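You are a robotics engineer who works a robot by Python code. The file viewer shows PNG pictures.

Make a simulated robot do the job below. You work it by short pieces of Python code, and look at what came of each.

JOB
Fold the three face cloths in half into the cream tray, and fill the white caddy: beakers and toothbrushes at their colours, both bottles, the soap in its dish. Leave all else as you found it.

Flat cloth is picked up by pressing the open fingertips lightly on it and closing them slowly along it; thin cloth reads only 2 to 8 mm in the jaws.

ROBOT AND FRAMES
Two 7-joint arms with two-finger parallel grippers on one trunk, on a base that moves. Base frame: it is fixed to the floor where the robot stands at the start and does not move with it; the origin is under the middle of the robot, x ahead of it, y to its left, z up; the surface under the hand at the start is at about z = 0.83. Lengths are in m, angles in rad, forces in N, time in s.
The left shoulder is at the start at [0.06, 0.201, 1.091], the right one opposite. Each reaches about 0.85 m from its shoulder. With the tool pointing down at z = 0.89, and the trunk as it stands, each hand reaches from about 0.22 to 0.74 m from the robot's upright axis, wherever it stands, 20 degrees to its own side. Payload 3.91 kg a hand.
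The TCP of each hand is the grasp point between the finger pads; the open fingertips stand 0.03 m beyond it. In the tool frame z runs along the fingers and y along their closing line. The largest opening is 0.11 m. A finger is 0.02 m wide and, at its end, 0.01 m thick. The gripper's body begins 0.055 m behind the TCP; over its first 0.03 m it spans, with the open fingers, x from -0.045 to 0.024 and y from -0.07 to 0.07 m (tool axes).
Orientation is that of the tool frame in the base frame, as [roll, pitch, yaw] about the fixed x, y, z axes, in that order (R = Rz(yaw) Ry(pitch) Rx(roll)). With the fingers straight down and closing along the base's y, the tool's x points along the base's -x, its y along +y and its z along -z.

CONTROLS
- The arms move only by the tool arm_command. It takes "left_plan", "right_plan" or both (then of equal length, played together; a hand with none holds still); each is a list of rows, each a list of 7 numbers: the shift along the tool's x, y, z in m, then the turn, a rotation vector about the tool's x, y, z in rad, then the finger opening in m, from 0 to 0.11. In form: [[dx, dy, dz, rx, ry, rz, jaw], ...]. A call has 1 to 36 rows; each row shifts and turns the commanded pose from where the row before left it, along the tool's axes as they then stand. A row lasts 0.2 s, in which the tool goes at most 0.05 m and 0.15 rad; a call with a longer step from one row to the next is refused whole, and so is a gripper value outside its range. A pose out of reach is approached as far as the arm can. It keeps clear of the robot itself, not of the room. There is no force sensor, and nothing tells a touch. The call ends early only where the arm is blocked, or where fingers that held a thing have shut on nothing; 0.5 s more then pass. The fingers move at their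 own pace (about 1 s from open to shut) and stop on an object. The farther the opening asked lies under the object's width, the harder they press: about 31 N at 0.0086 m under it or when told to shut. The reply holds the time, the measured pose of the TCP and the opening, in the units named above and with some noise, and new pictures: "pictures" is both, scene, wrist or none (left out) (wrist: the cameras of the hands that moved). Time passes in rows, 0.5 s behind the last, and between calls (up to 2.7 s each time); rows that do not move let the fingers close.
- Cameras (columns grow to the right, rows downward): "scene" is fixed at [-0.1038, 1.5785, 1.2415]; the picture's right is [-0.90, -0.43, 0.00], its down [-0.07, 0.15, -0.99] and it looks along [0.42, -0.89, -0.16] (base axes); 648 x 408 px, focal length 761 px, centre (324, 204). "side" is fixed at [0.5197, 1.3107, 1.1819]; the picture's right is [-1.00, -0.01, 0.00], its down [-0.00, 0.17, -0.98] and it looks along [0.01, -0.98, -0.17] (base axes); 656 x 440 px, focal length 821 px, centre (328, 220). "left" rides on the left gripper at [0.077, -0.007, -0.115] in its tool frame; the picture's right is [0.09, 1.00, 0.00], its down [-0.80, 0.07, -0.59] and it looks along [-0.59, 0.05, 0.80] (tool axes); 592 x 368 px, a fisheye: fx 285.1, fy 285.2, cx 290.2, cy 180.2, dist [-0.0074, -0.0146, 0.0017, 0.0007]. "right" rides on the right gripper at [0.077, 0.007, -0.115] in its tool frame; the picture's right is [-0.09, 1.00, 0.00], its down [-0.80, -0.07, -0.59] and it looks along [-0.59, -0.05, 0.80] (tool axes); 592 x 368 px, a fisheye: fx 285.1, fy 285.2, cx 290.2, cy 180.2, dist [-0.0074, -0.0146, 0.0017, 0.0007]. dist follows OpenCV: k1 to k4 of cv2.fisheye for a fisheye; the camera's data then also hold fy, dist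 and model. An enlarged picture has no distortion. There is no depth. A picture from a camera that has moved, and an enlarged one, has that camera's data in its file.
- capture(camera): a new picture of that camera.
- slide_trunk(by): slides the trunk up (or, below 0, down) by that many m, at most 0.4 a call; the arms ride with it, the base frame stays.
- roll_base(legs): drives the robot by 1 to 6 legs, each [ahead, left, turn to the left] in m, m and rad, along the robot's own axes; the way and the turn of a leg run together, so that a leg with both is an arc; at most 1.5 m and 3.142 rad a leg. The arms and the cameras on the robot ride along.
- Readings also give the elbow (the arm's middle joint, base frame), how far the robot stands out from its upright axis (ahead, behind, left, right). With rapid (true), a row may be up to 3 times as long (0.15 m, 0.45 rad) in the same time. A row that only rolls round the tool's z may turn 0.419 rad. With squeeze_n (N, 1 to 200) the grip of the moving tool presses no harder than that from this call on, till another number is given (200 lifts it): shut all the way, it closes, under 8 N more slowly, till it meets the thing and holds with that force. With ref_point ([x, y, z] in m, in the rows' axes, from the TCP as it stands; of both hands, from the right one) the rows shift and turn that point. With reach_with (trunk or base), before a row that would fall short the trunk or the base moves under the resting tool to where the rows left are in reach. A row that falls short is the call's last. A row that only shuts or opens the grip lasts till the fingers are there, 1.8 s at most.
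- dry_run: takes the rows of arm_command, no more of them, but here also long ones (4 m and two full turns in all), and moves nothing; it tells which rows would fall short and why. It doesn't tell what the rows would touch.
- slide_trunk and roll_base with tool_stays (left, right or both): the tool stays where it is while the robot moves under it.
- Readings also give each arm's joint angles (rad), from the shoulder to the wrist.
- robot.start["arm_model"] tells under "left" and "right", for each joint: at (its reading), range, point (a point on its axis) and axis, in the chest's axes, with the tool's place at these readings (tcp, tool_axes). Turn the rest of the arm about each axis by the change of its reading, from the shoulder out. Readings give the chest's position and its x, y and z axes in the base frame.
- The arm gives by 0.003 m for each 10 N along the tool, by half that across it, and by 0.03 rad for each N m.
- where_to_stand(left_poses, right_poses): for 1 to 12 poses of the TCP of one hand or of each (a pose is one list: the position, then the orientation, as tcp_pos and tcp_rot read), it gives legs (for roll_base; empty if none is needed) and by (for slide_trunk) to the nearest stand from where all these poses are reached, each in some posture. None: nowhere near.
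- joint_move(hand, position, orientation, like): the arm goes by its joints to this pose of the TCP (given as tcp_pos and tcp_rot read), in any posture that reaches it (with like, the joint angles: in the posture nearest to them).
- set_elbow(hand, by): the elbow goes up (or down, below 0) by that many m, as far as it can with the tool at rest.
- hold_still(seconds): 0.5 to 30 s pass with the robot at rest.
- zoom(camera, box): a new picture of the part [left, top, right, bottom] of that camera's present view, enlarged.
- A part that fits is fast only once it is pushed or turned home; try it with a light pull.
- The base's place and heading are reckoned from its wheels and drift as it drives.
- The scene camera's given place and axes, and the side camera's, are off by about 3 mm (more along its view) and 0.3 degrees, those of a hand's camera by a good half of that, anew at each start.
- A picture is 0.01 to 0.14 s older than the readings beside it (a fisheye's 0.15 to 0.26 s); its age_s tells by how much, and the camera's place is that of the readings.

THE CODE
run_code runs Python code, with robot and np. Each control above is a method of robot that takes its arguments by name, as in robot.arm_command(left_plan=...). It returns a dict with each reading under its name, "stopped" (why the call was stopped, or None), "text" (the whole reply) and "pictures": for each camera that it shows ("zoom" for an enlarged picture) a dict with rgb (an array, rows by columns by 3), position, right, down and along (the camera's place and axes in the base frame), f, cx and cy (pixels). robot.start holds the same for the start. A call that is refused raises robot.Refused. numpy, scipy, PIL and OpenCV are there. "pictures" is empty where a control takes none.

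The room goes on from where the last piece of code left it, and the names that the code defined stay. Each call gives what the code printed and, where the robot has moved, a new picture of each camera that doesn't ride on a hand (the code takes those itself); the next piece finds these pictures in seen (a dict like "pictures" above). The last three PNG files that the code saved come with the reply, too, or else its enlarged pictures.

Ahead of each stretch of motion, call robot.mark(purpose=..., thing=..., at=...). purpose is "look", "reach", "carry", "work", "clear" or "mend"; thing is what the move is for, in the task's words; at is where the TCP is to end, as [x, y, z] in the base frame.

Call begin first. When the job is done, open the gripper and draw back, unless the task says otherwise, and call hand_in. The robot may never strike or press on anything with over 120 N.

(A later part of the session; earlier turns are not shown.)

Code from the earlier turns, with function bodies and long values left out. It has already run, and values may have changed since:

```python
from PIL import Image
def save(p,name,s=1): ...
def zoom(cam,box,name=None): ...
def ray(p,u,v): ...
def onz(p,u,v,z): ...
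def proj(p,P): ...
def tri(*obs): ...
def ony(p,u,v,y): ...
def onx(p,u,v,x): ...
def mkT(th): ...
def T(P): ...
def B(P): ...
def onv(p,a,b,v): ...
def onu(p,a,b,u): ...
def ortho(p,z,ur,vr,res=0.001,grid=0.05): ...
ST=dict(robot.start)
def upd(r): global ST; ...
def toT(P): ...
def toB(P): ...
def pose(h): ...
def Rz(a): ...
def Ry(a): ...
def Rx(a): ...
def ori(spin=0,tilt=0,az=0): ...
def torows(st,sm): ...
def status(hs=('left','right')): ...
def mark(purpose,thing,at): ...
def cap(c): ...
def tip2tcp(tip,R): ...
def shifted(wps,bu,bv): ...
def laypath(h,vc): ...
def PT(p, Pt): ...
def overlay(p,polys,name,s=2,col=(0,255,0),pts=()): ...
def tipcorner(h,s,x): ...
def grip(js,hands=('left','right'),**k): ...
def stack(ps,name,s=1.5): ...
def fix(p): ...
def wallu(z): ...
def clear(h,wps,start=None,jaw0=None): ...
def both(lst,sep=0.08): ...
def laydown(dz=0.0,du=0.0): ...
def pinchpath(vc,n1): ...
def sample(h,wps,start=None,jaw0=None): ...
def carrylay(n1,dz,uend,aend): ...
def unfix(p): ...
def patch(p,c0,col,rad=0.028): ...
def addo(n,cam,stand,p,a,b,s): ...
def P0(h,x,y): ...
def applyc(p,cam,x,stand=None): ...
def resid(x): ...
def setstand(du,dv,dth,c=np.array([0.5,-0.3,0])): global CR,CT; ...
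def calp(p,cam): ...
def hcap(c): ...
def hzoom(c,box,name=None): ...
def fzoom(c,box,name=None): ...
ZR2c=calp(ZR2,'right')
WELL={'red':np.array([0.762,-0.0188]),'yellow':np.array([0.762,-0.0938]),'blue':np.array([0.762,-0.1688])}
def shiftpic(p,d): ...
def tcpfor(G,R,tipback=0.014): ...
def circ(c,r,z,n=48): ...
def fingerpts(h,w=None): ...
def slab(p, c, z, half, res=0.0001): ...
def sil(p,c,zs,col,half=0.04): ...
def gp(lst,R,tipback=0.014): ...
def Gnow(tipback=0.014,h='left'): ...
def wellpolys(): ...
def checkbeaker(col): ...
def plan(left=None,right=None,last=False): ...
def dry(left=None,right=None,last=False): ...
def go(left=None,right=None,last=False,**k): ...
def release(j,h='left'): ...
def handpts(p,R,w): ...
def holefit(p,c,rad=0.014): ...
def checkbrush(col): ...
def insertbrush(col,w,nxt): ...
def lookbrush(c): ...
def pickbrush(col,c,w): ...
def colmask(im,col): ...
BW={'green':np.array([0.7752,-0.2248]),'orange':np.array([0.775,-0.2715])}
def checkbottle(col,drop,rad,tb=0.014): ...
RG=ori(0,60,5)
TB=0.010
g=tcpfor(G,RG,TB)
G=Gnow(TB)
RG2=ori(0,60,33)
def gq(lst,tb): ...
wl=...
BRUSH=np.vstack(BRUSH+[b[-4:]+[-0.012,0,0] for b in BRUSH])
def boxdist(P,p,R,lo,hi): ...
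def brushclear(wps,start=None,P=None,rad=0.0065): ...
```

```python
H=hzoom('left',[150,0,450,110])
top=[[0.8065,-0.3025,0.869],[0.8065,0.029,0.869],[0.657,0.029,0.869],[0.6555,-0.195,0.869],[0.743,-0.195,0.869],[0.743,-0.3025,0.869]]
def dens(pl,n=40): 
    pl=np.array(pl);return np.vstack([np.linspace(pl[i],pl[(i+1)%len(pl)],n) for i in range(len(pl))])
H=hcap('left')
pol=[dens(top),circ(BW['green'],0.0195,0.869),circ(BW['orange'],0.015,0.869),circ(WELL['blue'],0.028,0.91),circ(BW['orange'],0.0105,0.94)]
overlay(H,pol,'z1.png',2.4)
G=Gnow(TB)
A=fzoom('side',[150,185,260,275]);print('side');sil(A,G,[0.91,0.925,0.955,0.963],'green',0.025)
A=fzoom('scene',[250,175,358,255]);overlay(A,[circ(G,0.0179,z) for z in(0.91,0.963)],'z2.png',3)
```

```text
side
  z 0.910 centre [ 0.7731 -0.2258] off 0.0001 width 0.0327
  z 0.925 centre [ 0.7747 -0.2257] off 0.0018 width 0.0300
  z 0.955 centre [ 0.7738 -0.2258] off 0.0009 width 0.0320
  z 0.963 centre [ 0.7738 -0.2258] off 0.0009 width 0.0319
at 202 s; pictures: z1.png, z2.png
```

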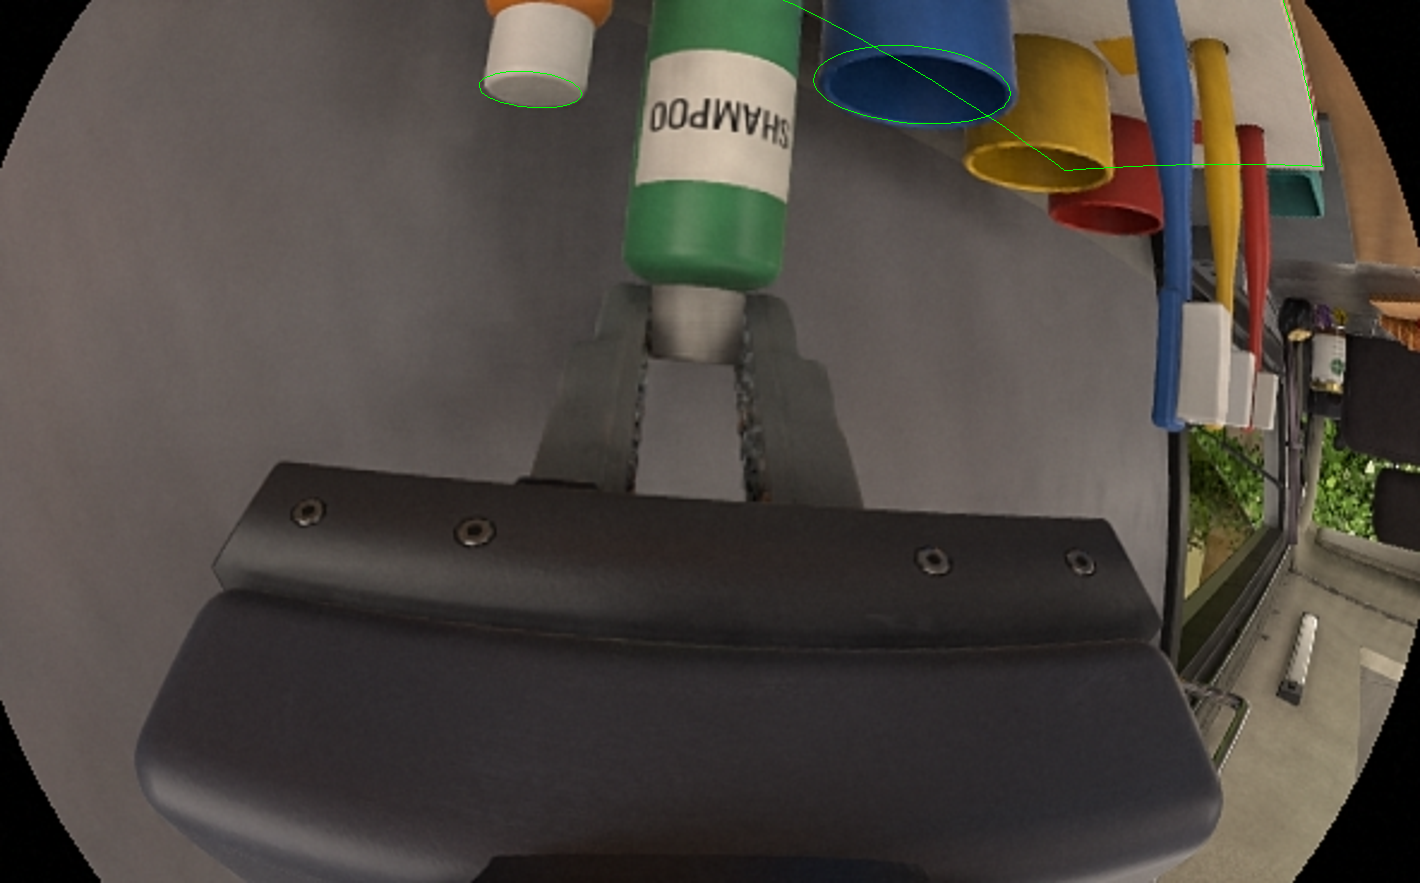

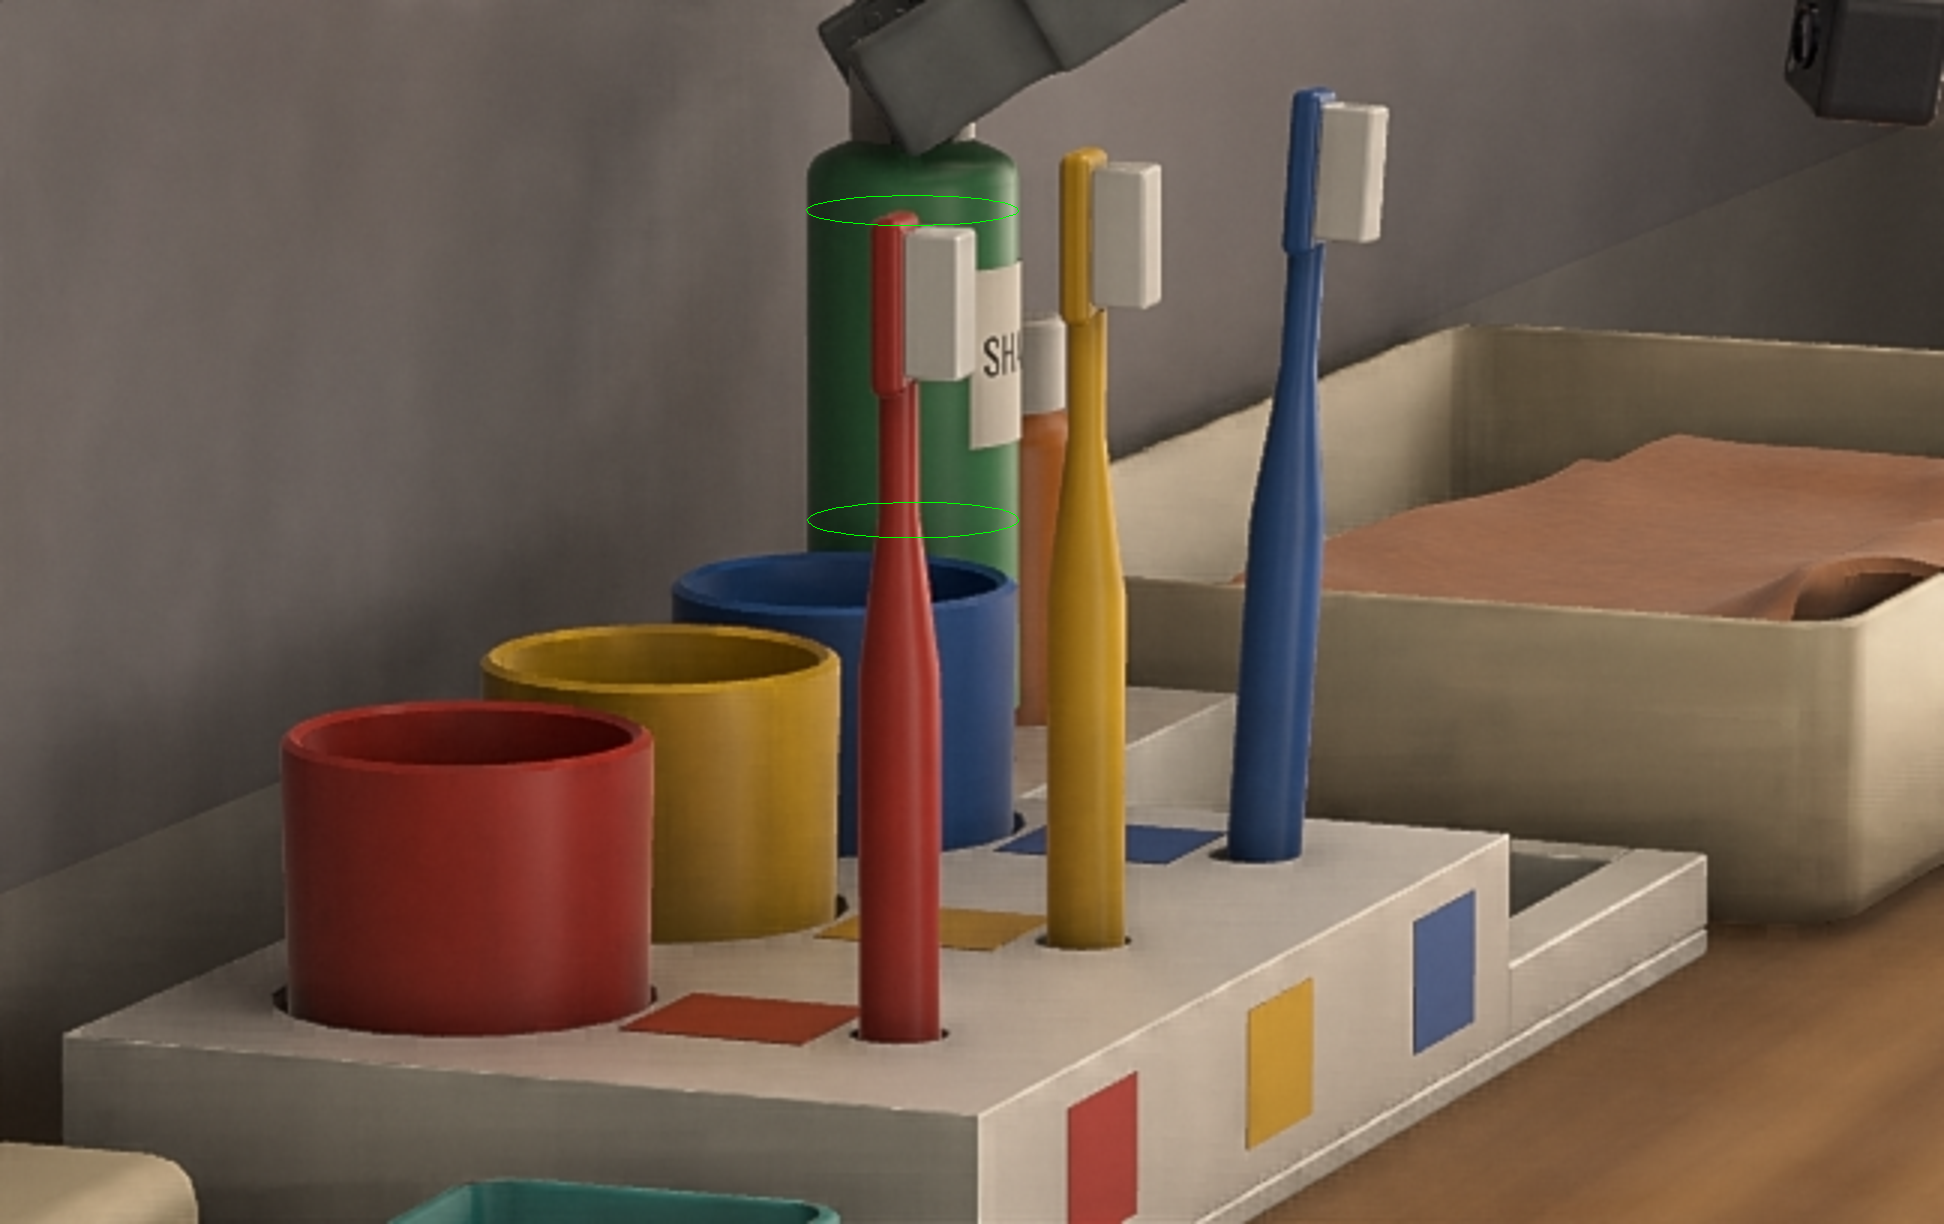

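```python
w=[0.7749,-0.2240]
wl=gq([([w[0],w[1],0.986],RG2,0,2),([w[0],w[1],0.975],RG2,0,3)],TB)
mark('carry','green bottle',tcpfor([w[0],w[1],0.948],RG2,TB));r=go(wl)
G=Gnow(TB);print(G)
A=fzoom('side',[150,185,260,275]);overlay(A,[circ(G,0.0179,z) for z in(0.91,G[2]-0.022)]+[circ(G,0.0105,G[2]-0.0142)],'z1.png',2)
A=fzoom('scene',[250,175,358,255]);overlay(A,[circ(G,0.0179,z) for z in(0.91,G[2]-0.022)],'z2.png',2)
```

```text
left [ 0.7607 -0.234   0.9847] z [ 0.725  0.473 -0.5  ] y [-0.544  0.839  0.003] grip 0.0198 q [-0.895, 1.731, -1.543, 0.942, 0.476, 0.656, 1.04] elbow [ 0.3   -0.335  1.129]
base [0.0561, -0.2655, 0.08] chest [0.0593, -0.266, 1.0904] t 204.3
[ 0.7753 -0.2246  0.9747]
at 204 s; pictures: scene, side, z1.png, z2.png
```

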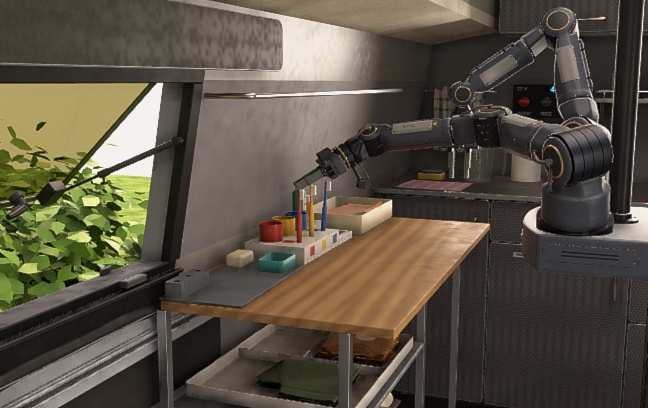

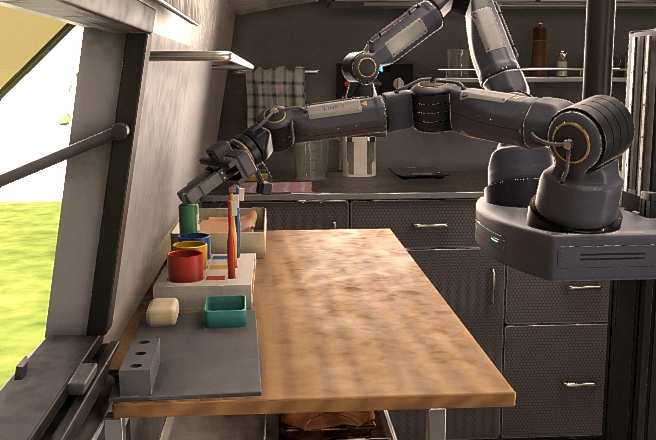

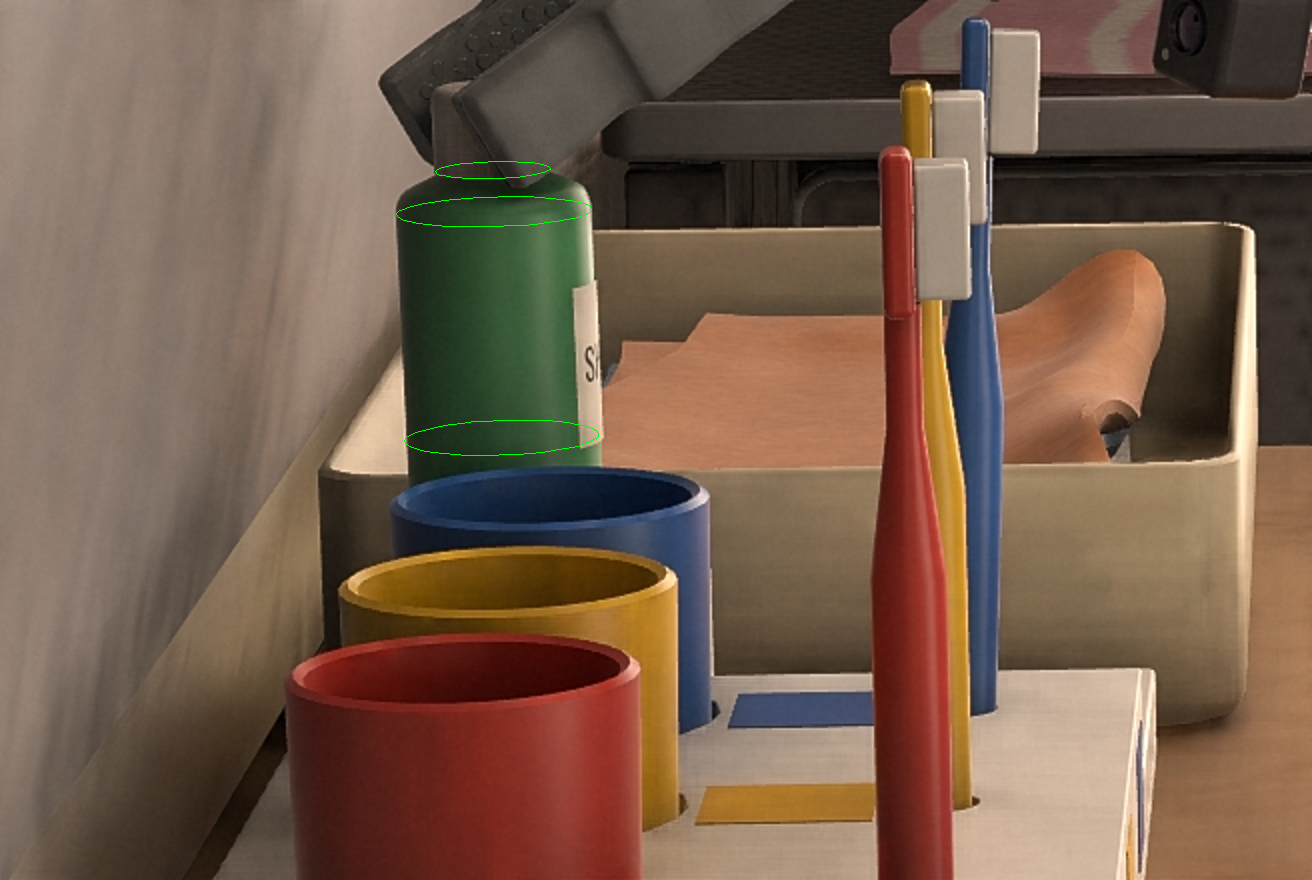

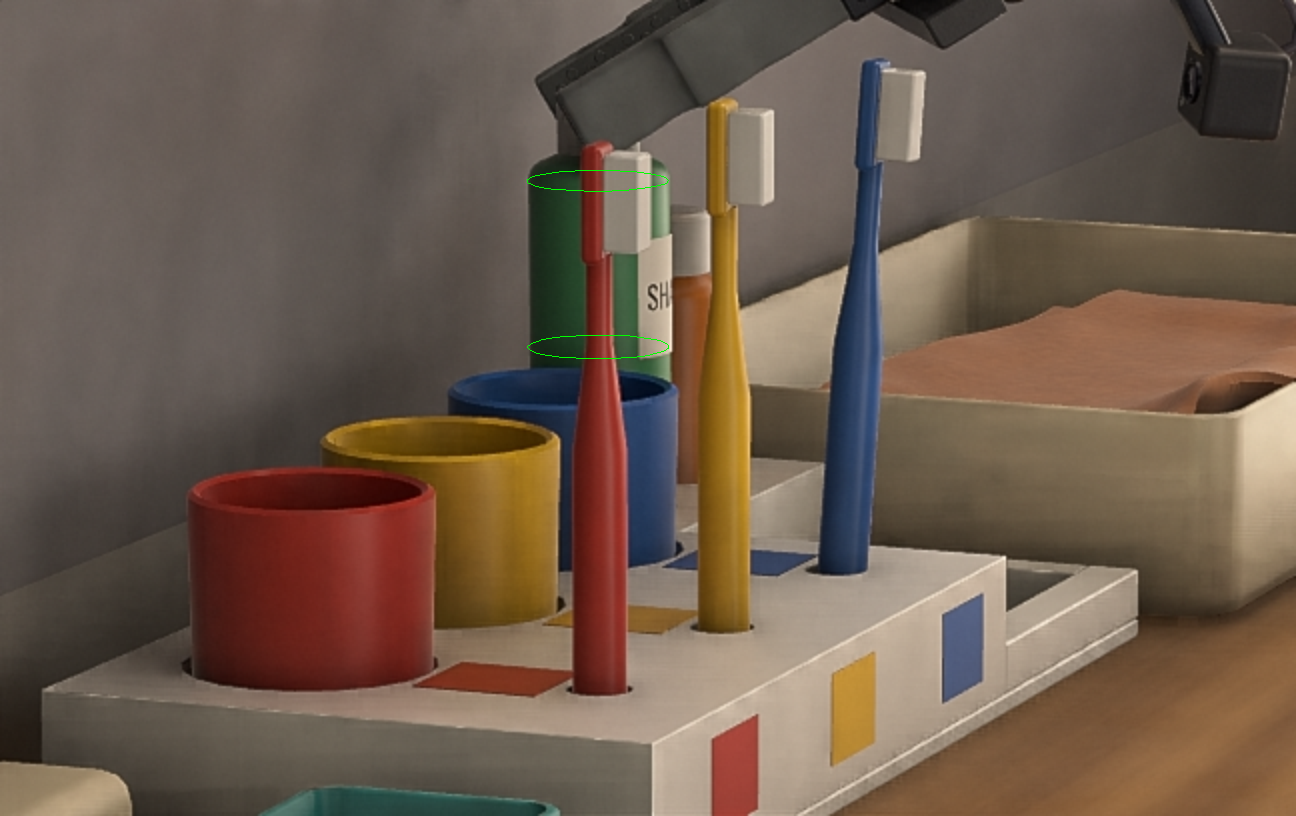

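```python
wl=gq([([0.7752,-0.2244,0.958],RG2,0,2),([0.7752,-0.2244,0.948],RG2,0,3)],TB)
r=go(wl);G=Gnow(TB);print(G)
if G[2]<0.952:
    g0=pose('left')[0]
    mark('clear','green bottle',g0-0.06*RG2[:,2])
    release(0.032)
A=fzoom('side',[150,185,260,275],'z1.png')
# soap and dish, from the fixed cameras
A1_=fzoom('side',[140,275,250,349]);A2_=fzoom('scene',[205,230,313,298])
save(A1_,'z2.png',2);save(A2_,'z3.png',2)
```

```text
left [ 0.7604 -0.2328  0.9587] z [ 0.726  0.476 -0.497] y [-0.549  0.836 -0.002] grip 0.0198 q [-0.883, 1.778, -1.541, 0.942, 0.48, 0.63, 1.087] elbow [ 0.302 -0.336  1.113]
base [0.0561, -0.2655, 0.08] chest [0.0593, -0.2659, 1.0904] t 205.6
[ 0.775  -0.2233  0.9488]
left [ 0.7603 -0.2323  0.9589] z [ 0.725  0.475 -0.498] y [-0.549  0.836 -0.001] grip 0.0318 q [-0.883, 1.778, -1.539, 0.942, 0.48, 0.63, 1.086] elbow [ 0.302 -0.336  1.113]
base [0.0561, -0.2655, 0.08] chest [0.0592, -0.2659, 1.0904] t 206.4
at 206 s; pictures: scene, side, z1.png, z2.png, z3.png
```

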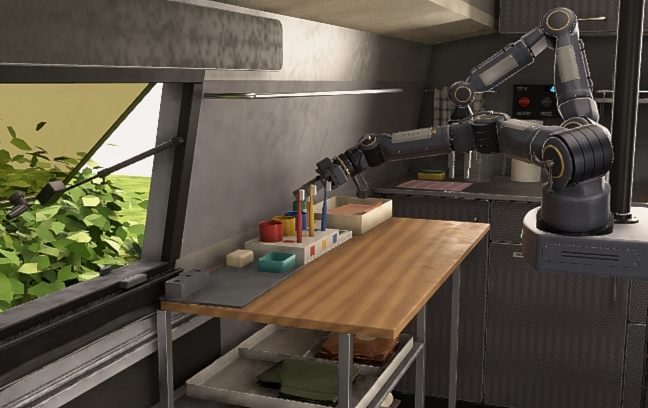

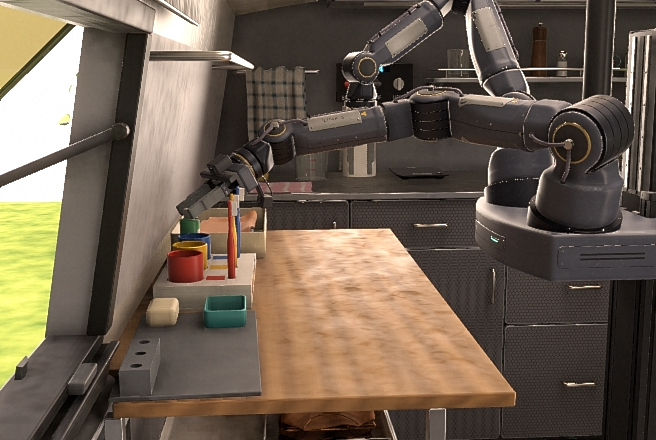

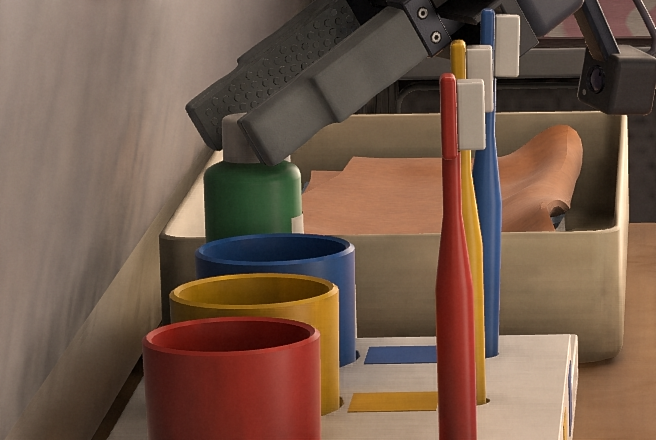

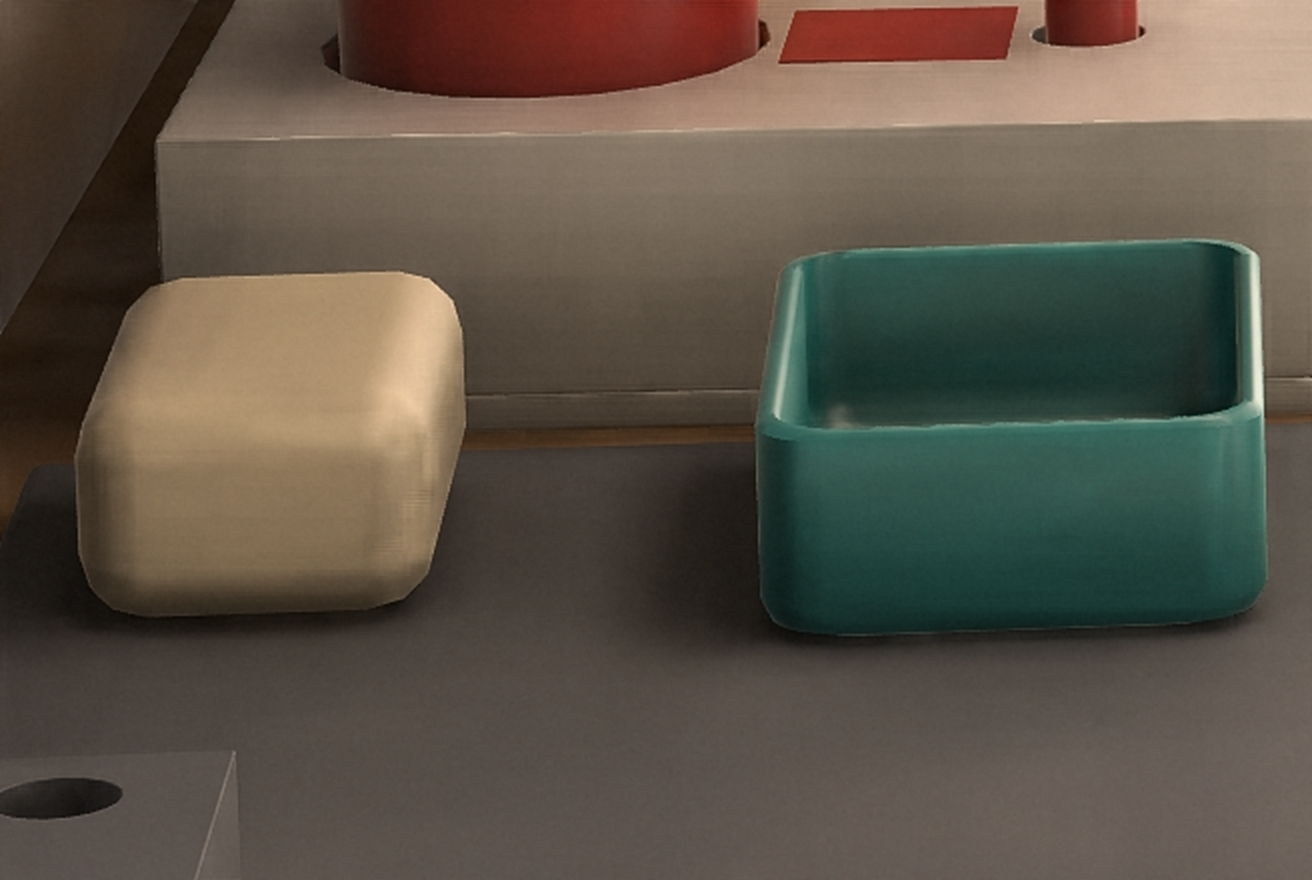

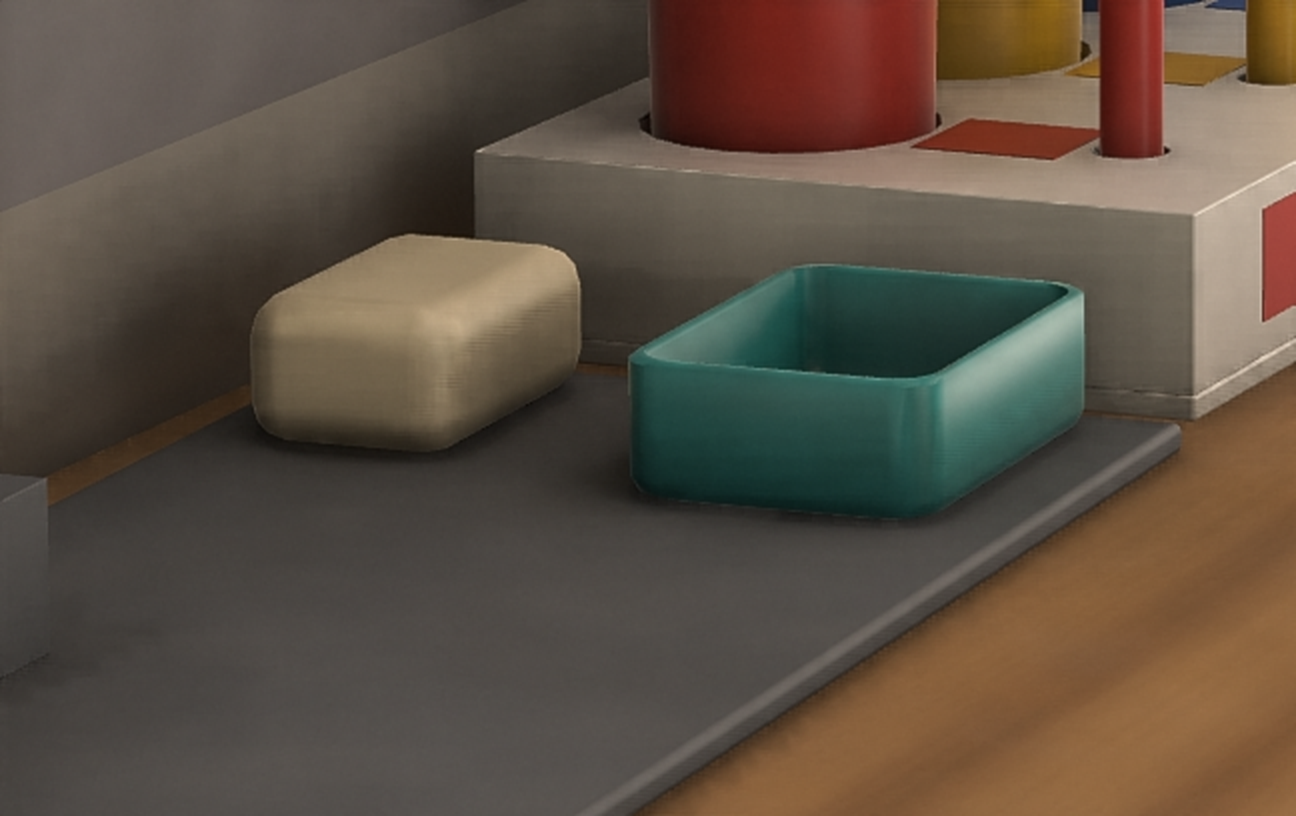

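```python
def rrect(c,a,b,z,yaw=0,r=0.006):
    pts=[]
    for k,(sx,sy) in enumerate([(1,1),(-1,1),(-1,-1),(1,-1)]):
        for t in np.linspace(0,np.pi/2,6)+k*np.pi/2:
            pts.append([sx*(a/2-r)+r*np.cos(t),sy*(b/2-r)+r*np.sin(t),0])
    pts=np.array(pts)@Rz(yaw).T+[c[0],c[1],z]
    return dens(pts,4)
pol=[rrect([0.694,0.1025],0.059,0.085,z,2) for z in(0.8365,0.8605)]+[rrect([0.780,0.099],0.041,0.064,z,1.5) for z in(0.8415,0.855)]+[rrect([0.780,0.099],0.031,0.054,0.861,1.5,0.002)]
overlay(A1_,pol,'z1.png',2);overlay(A2_,pol,'z2.png',2)
a=ortho(ZR2c,0.8605,(0.65,0.83),(0.03,0.17),0.00025,0.01)[0];b=ortho(A1_,0.8605,(0.65,0.83),(0.03,0.17),0.00025,0.01)[0]
Image.fromarray(np.hstack([a,b])).save('o2.png')
```

```text
at 206 s; pictures: z1.png, z2.png, o2.png
```

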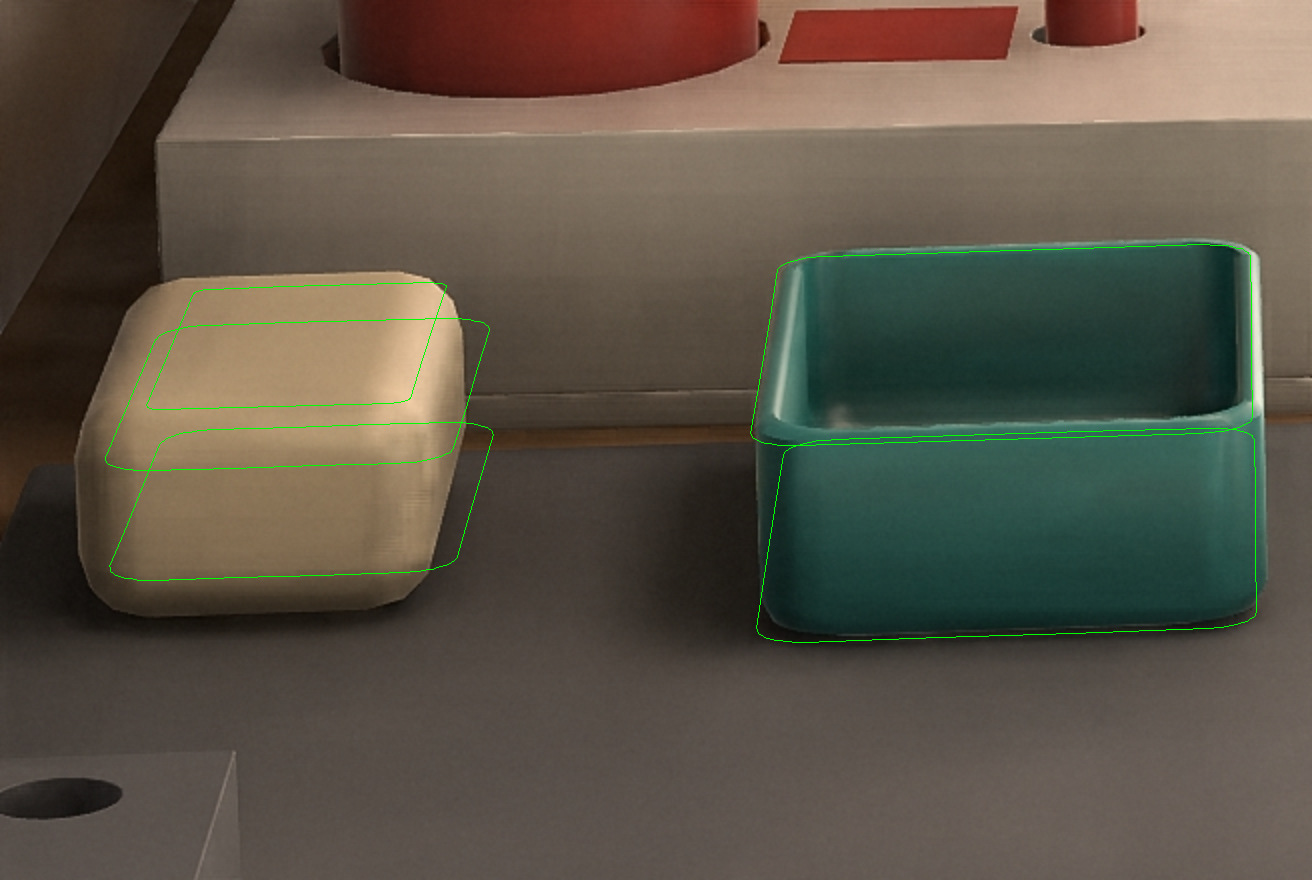

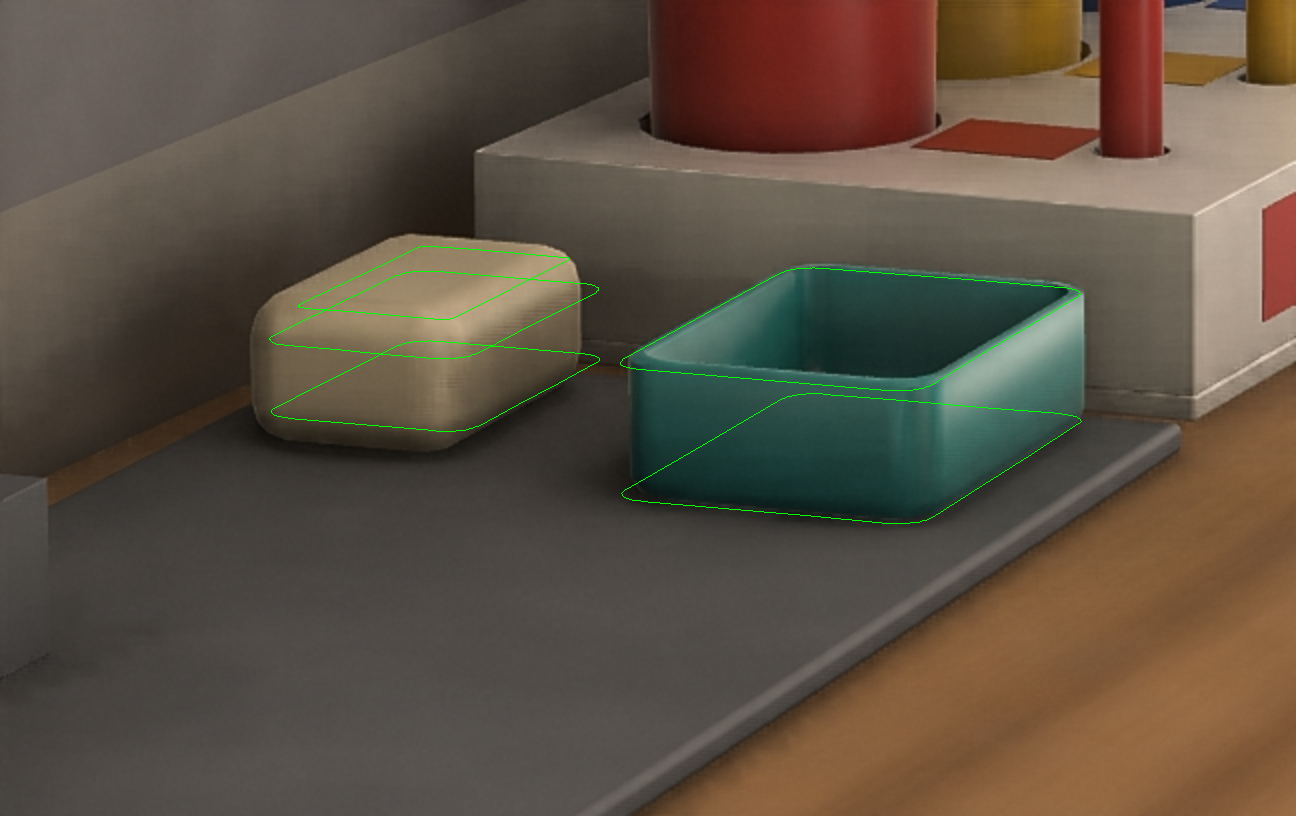

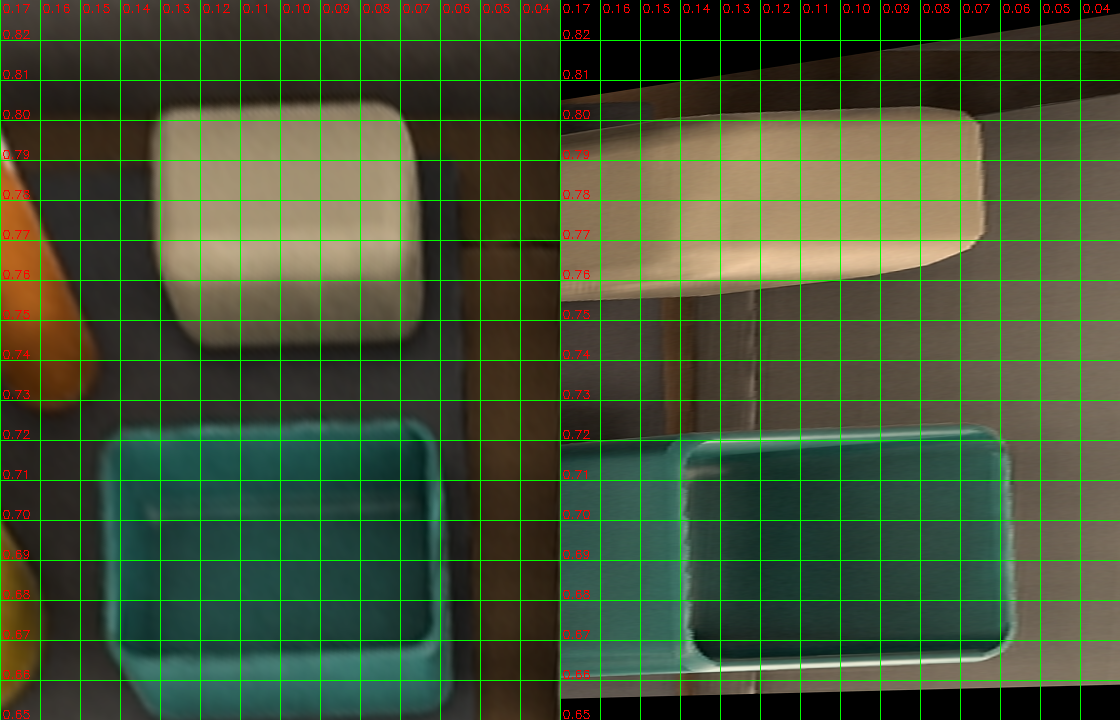

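```python
RDs=ori(0,45,1.8)
def tcp_corner(C,R): return np.array(C,float)-R@np.array([0.0105,0,0.03])
g0=pose('left')[0]
g=tcp_corner([0.6945,0.0595,0.8492],RDs)
wl=[(g0-0.04*RG2[:,2]+[0,0,.003],RG2,0.032,2),([0.665,-0.29,0.995],RG2,0.032,2),([0.605,-0.25,0.99],ori(0,56,22),0.03,3),([0.595,-0.03,0.955],ori(0,48,5),0.022,7),(g-0.045*RDs[:,2],RDs,0.018,4)]
brushclear(wl+[(g,RDs,0.018,3)]);clear('left',wl)
if dry(wl):
    mark('reach','soap dish',wl[-1][0]);r=go(wl)
```

```text
brush clearance 0.026 at row 20; last 0.026
left wall clearance 0.035 (row 0), rail 0.095 (row 1)
every row is in reach
left [0.6499 0.0584 0.9087] z [ 0.707  0.02  -0.707] y [-0.029  1.    -0.001] grip 0.0189 q [0.079, 0.777, -0.318, 1.684, -0.653, -0.19, 0.365] elbow [0.325 0.028 1.31 ]
base [0.0561, -0.2655, 0.08] chest [0.059, -0.2645, 1.09] t 210.5
at 210 s; pictures: scene, side
```

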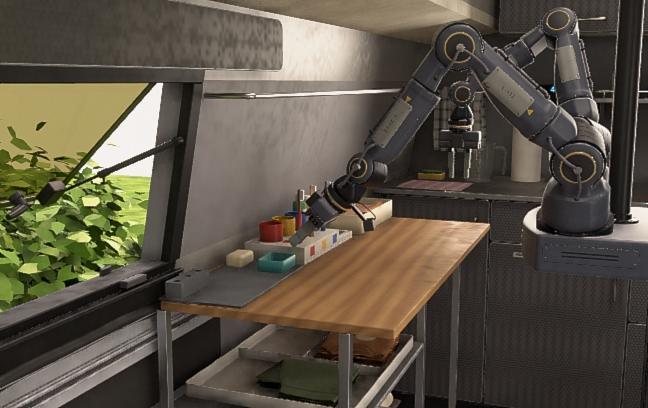

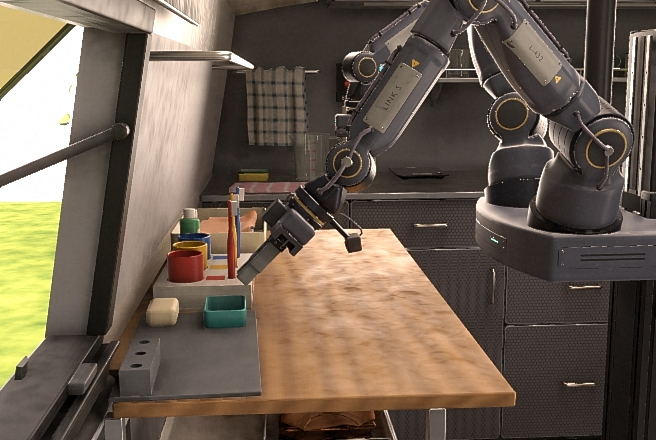

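```python
DISH=np.array([0.6932,0.1015])
HZ=hzoom('left',[200,0,480,220])
pol=[rrect(DISH,0.060,0.085,z,1.8) for z in(0.8612,)]+[rrect(DISH,0.054,0.079,0.8612,1.8,0.004)]+fingerpts('left')
overlay(HZ,pol,'z1.png',1.8)
A=fzoom('side',[170,250,280,340]);overlay(A,pol,'z2.png',2)
Image.fromarray(ortho(HZ,0.8612,(0.65,0.74),(0.04,0.16),0.00015,0.01)[0]).save('o.png')
```

```text
at 210 s; pictures: z1.png, z2.png, o.png
```

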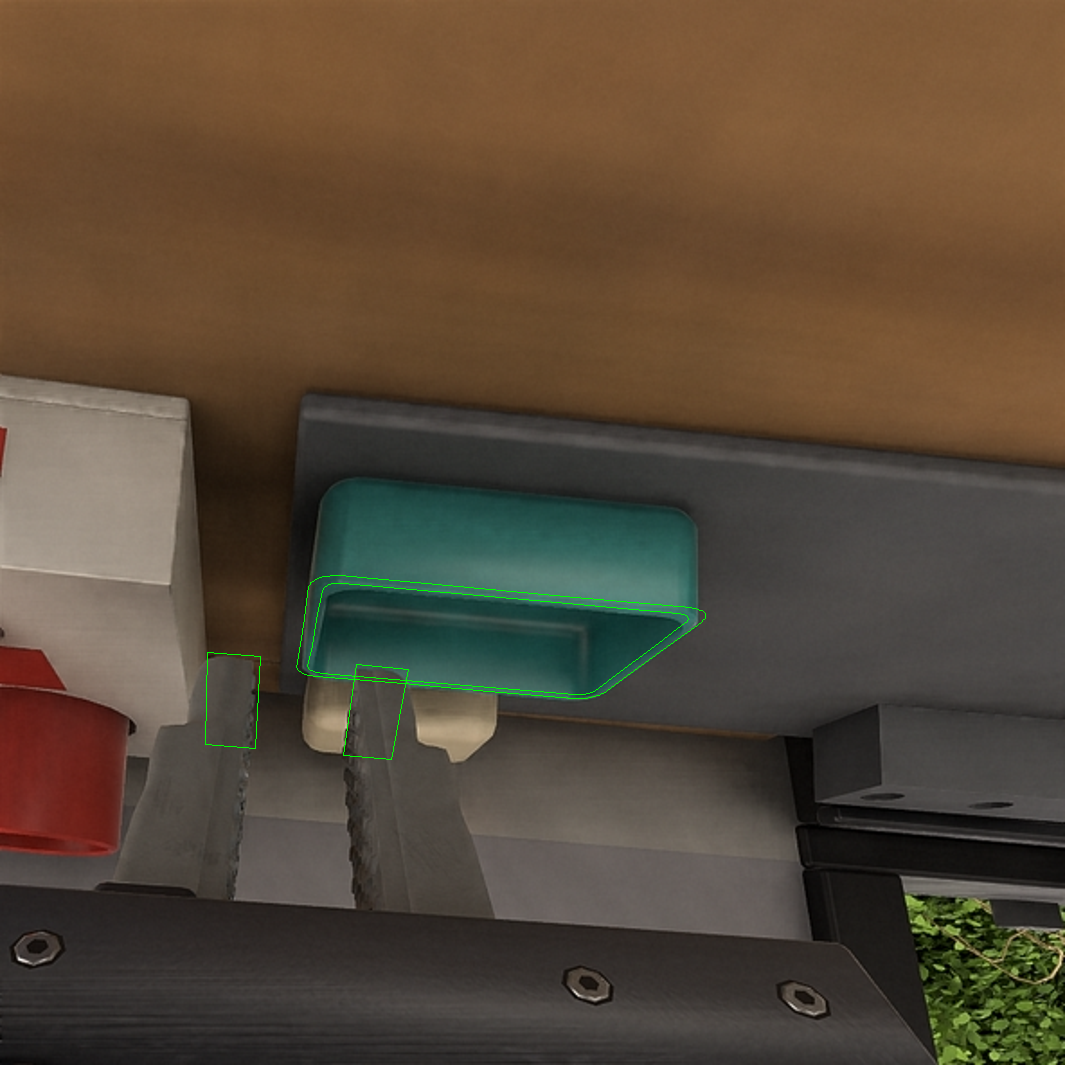

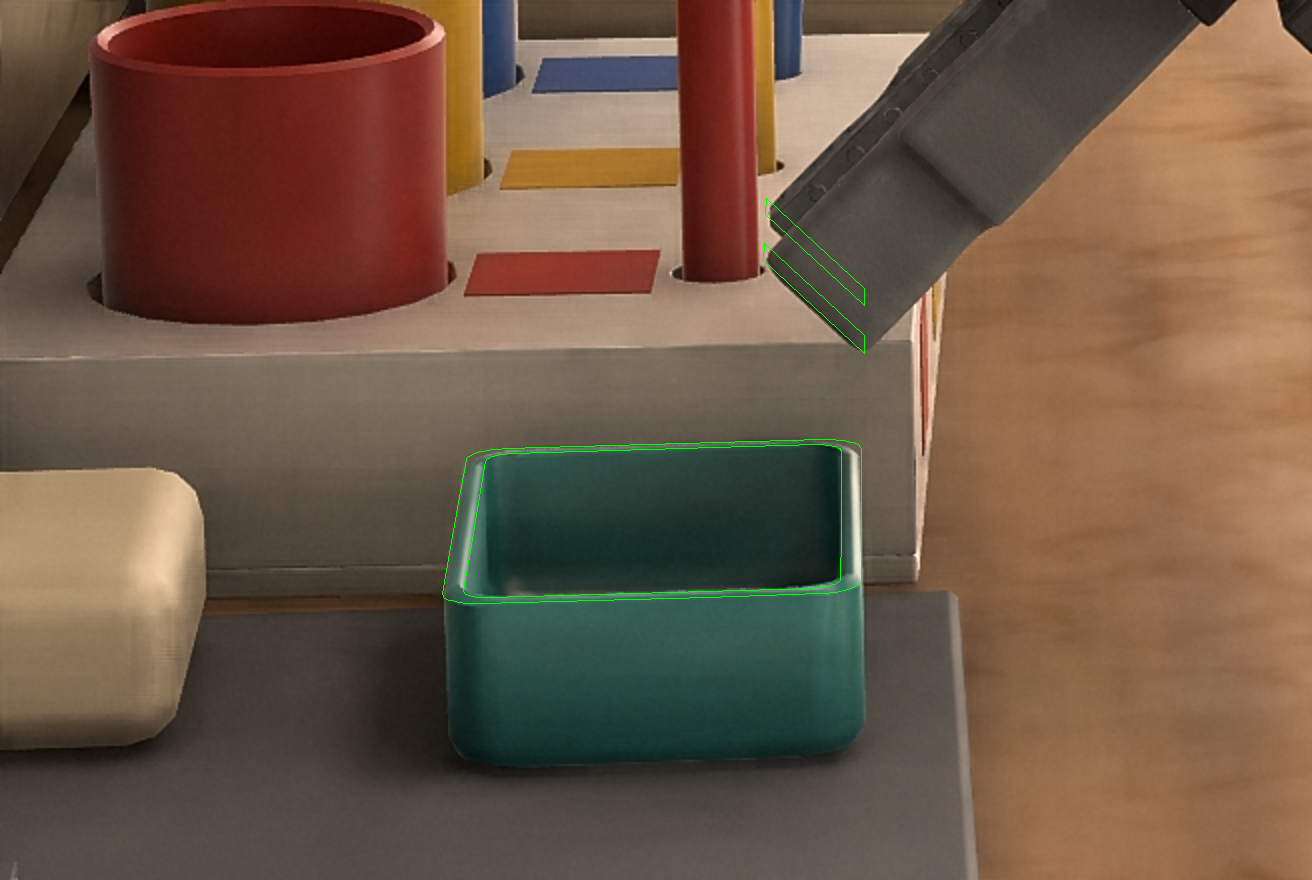

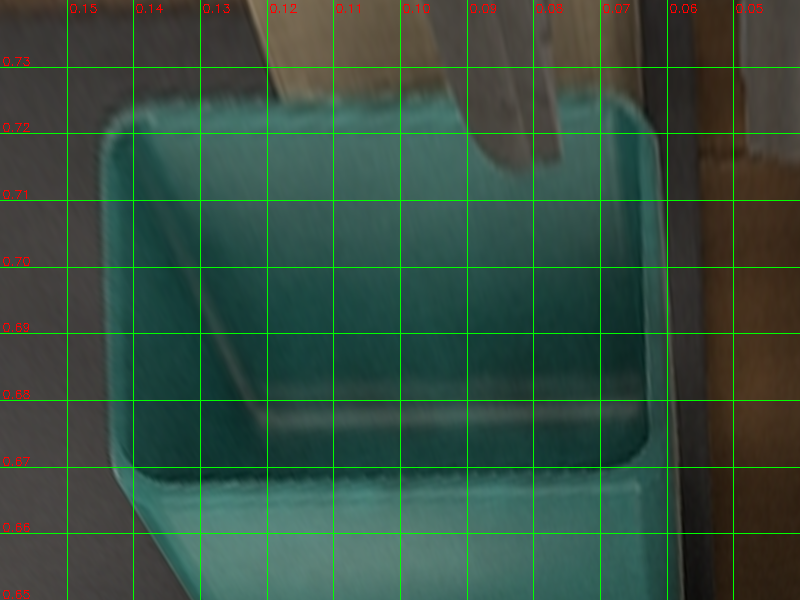

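```python
g=tcp_corner([0.695,0.062,0.8488],RDs)
mark('reach','soap dish',g)
r=go([(g-0.024*RDs[:,2],RDs,0.018,2),(g,RDs,0.018,3)])
r=grip([0.0],('left',),squeeze_n=25)
A=fzoom('side',[170,250,280,340]);overlay(A,[rrect(DISH,0.060,0.085,0.8612,1.8)]+fingerpts('left'),'z2.png',2)
HZ=hzoom('left',[200,0,480,220]);overlay(HZ,[rrect(DISH,0.060,0.085,0.8612,1.8)],'z1.png',1.6)
```

```text
left [0.6815 0.0598 0.8778] z [ 0.707  0.02  -0.707] y [-0.029  1.    -0.001] grip 0.0189 q [0.124, 0.899, -0.276, 1.539, -0.656, -0.173, 0.374] elbow [0.353 0.031 1.276]
base [0.0561, -0.2655, 0.08] chest [0.0591, -0.2646, 1.0899] t 212.6
left [0.6811 0.0597 0.8782] z [ 0.711  0.022 -0.703] y [-0.03   1.     0.001] grip 0.0018 q [0.115, 0.901, -0.29, 1.545, -0.648, -0.185, 0.372] elbow [0.354 0.029 1.277]
base [0.0561, -0.2655, 0.08] chest [0.0591, -0.2646, 1.0899] t 213.6
at 214 s; pictures: scene, side, z2.png, z1.png
```

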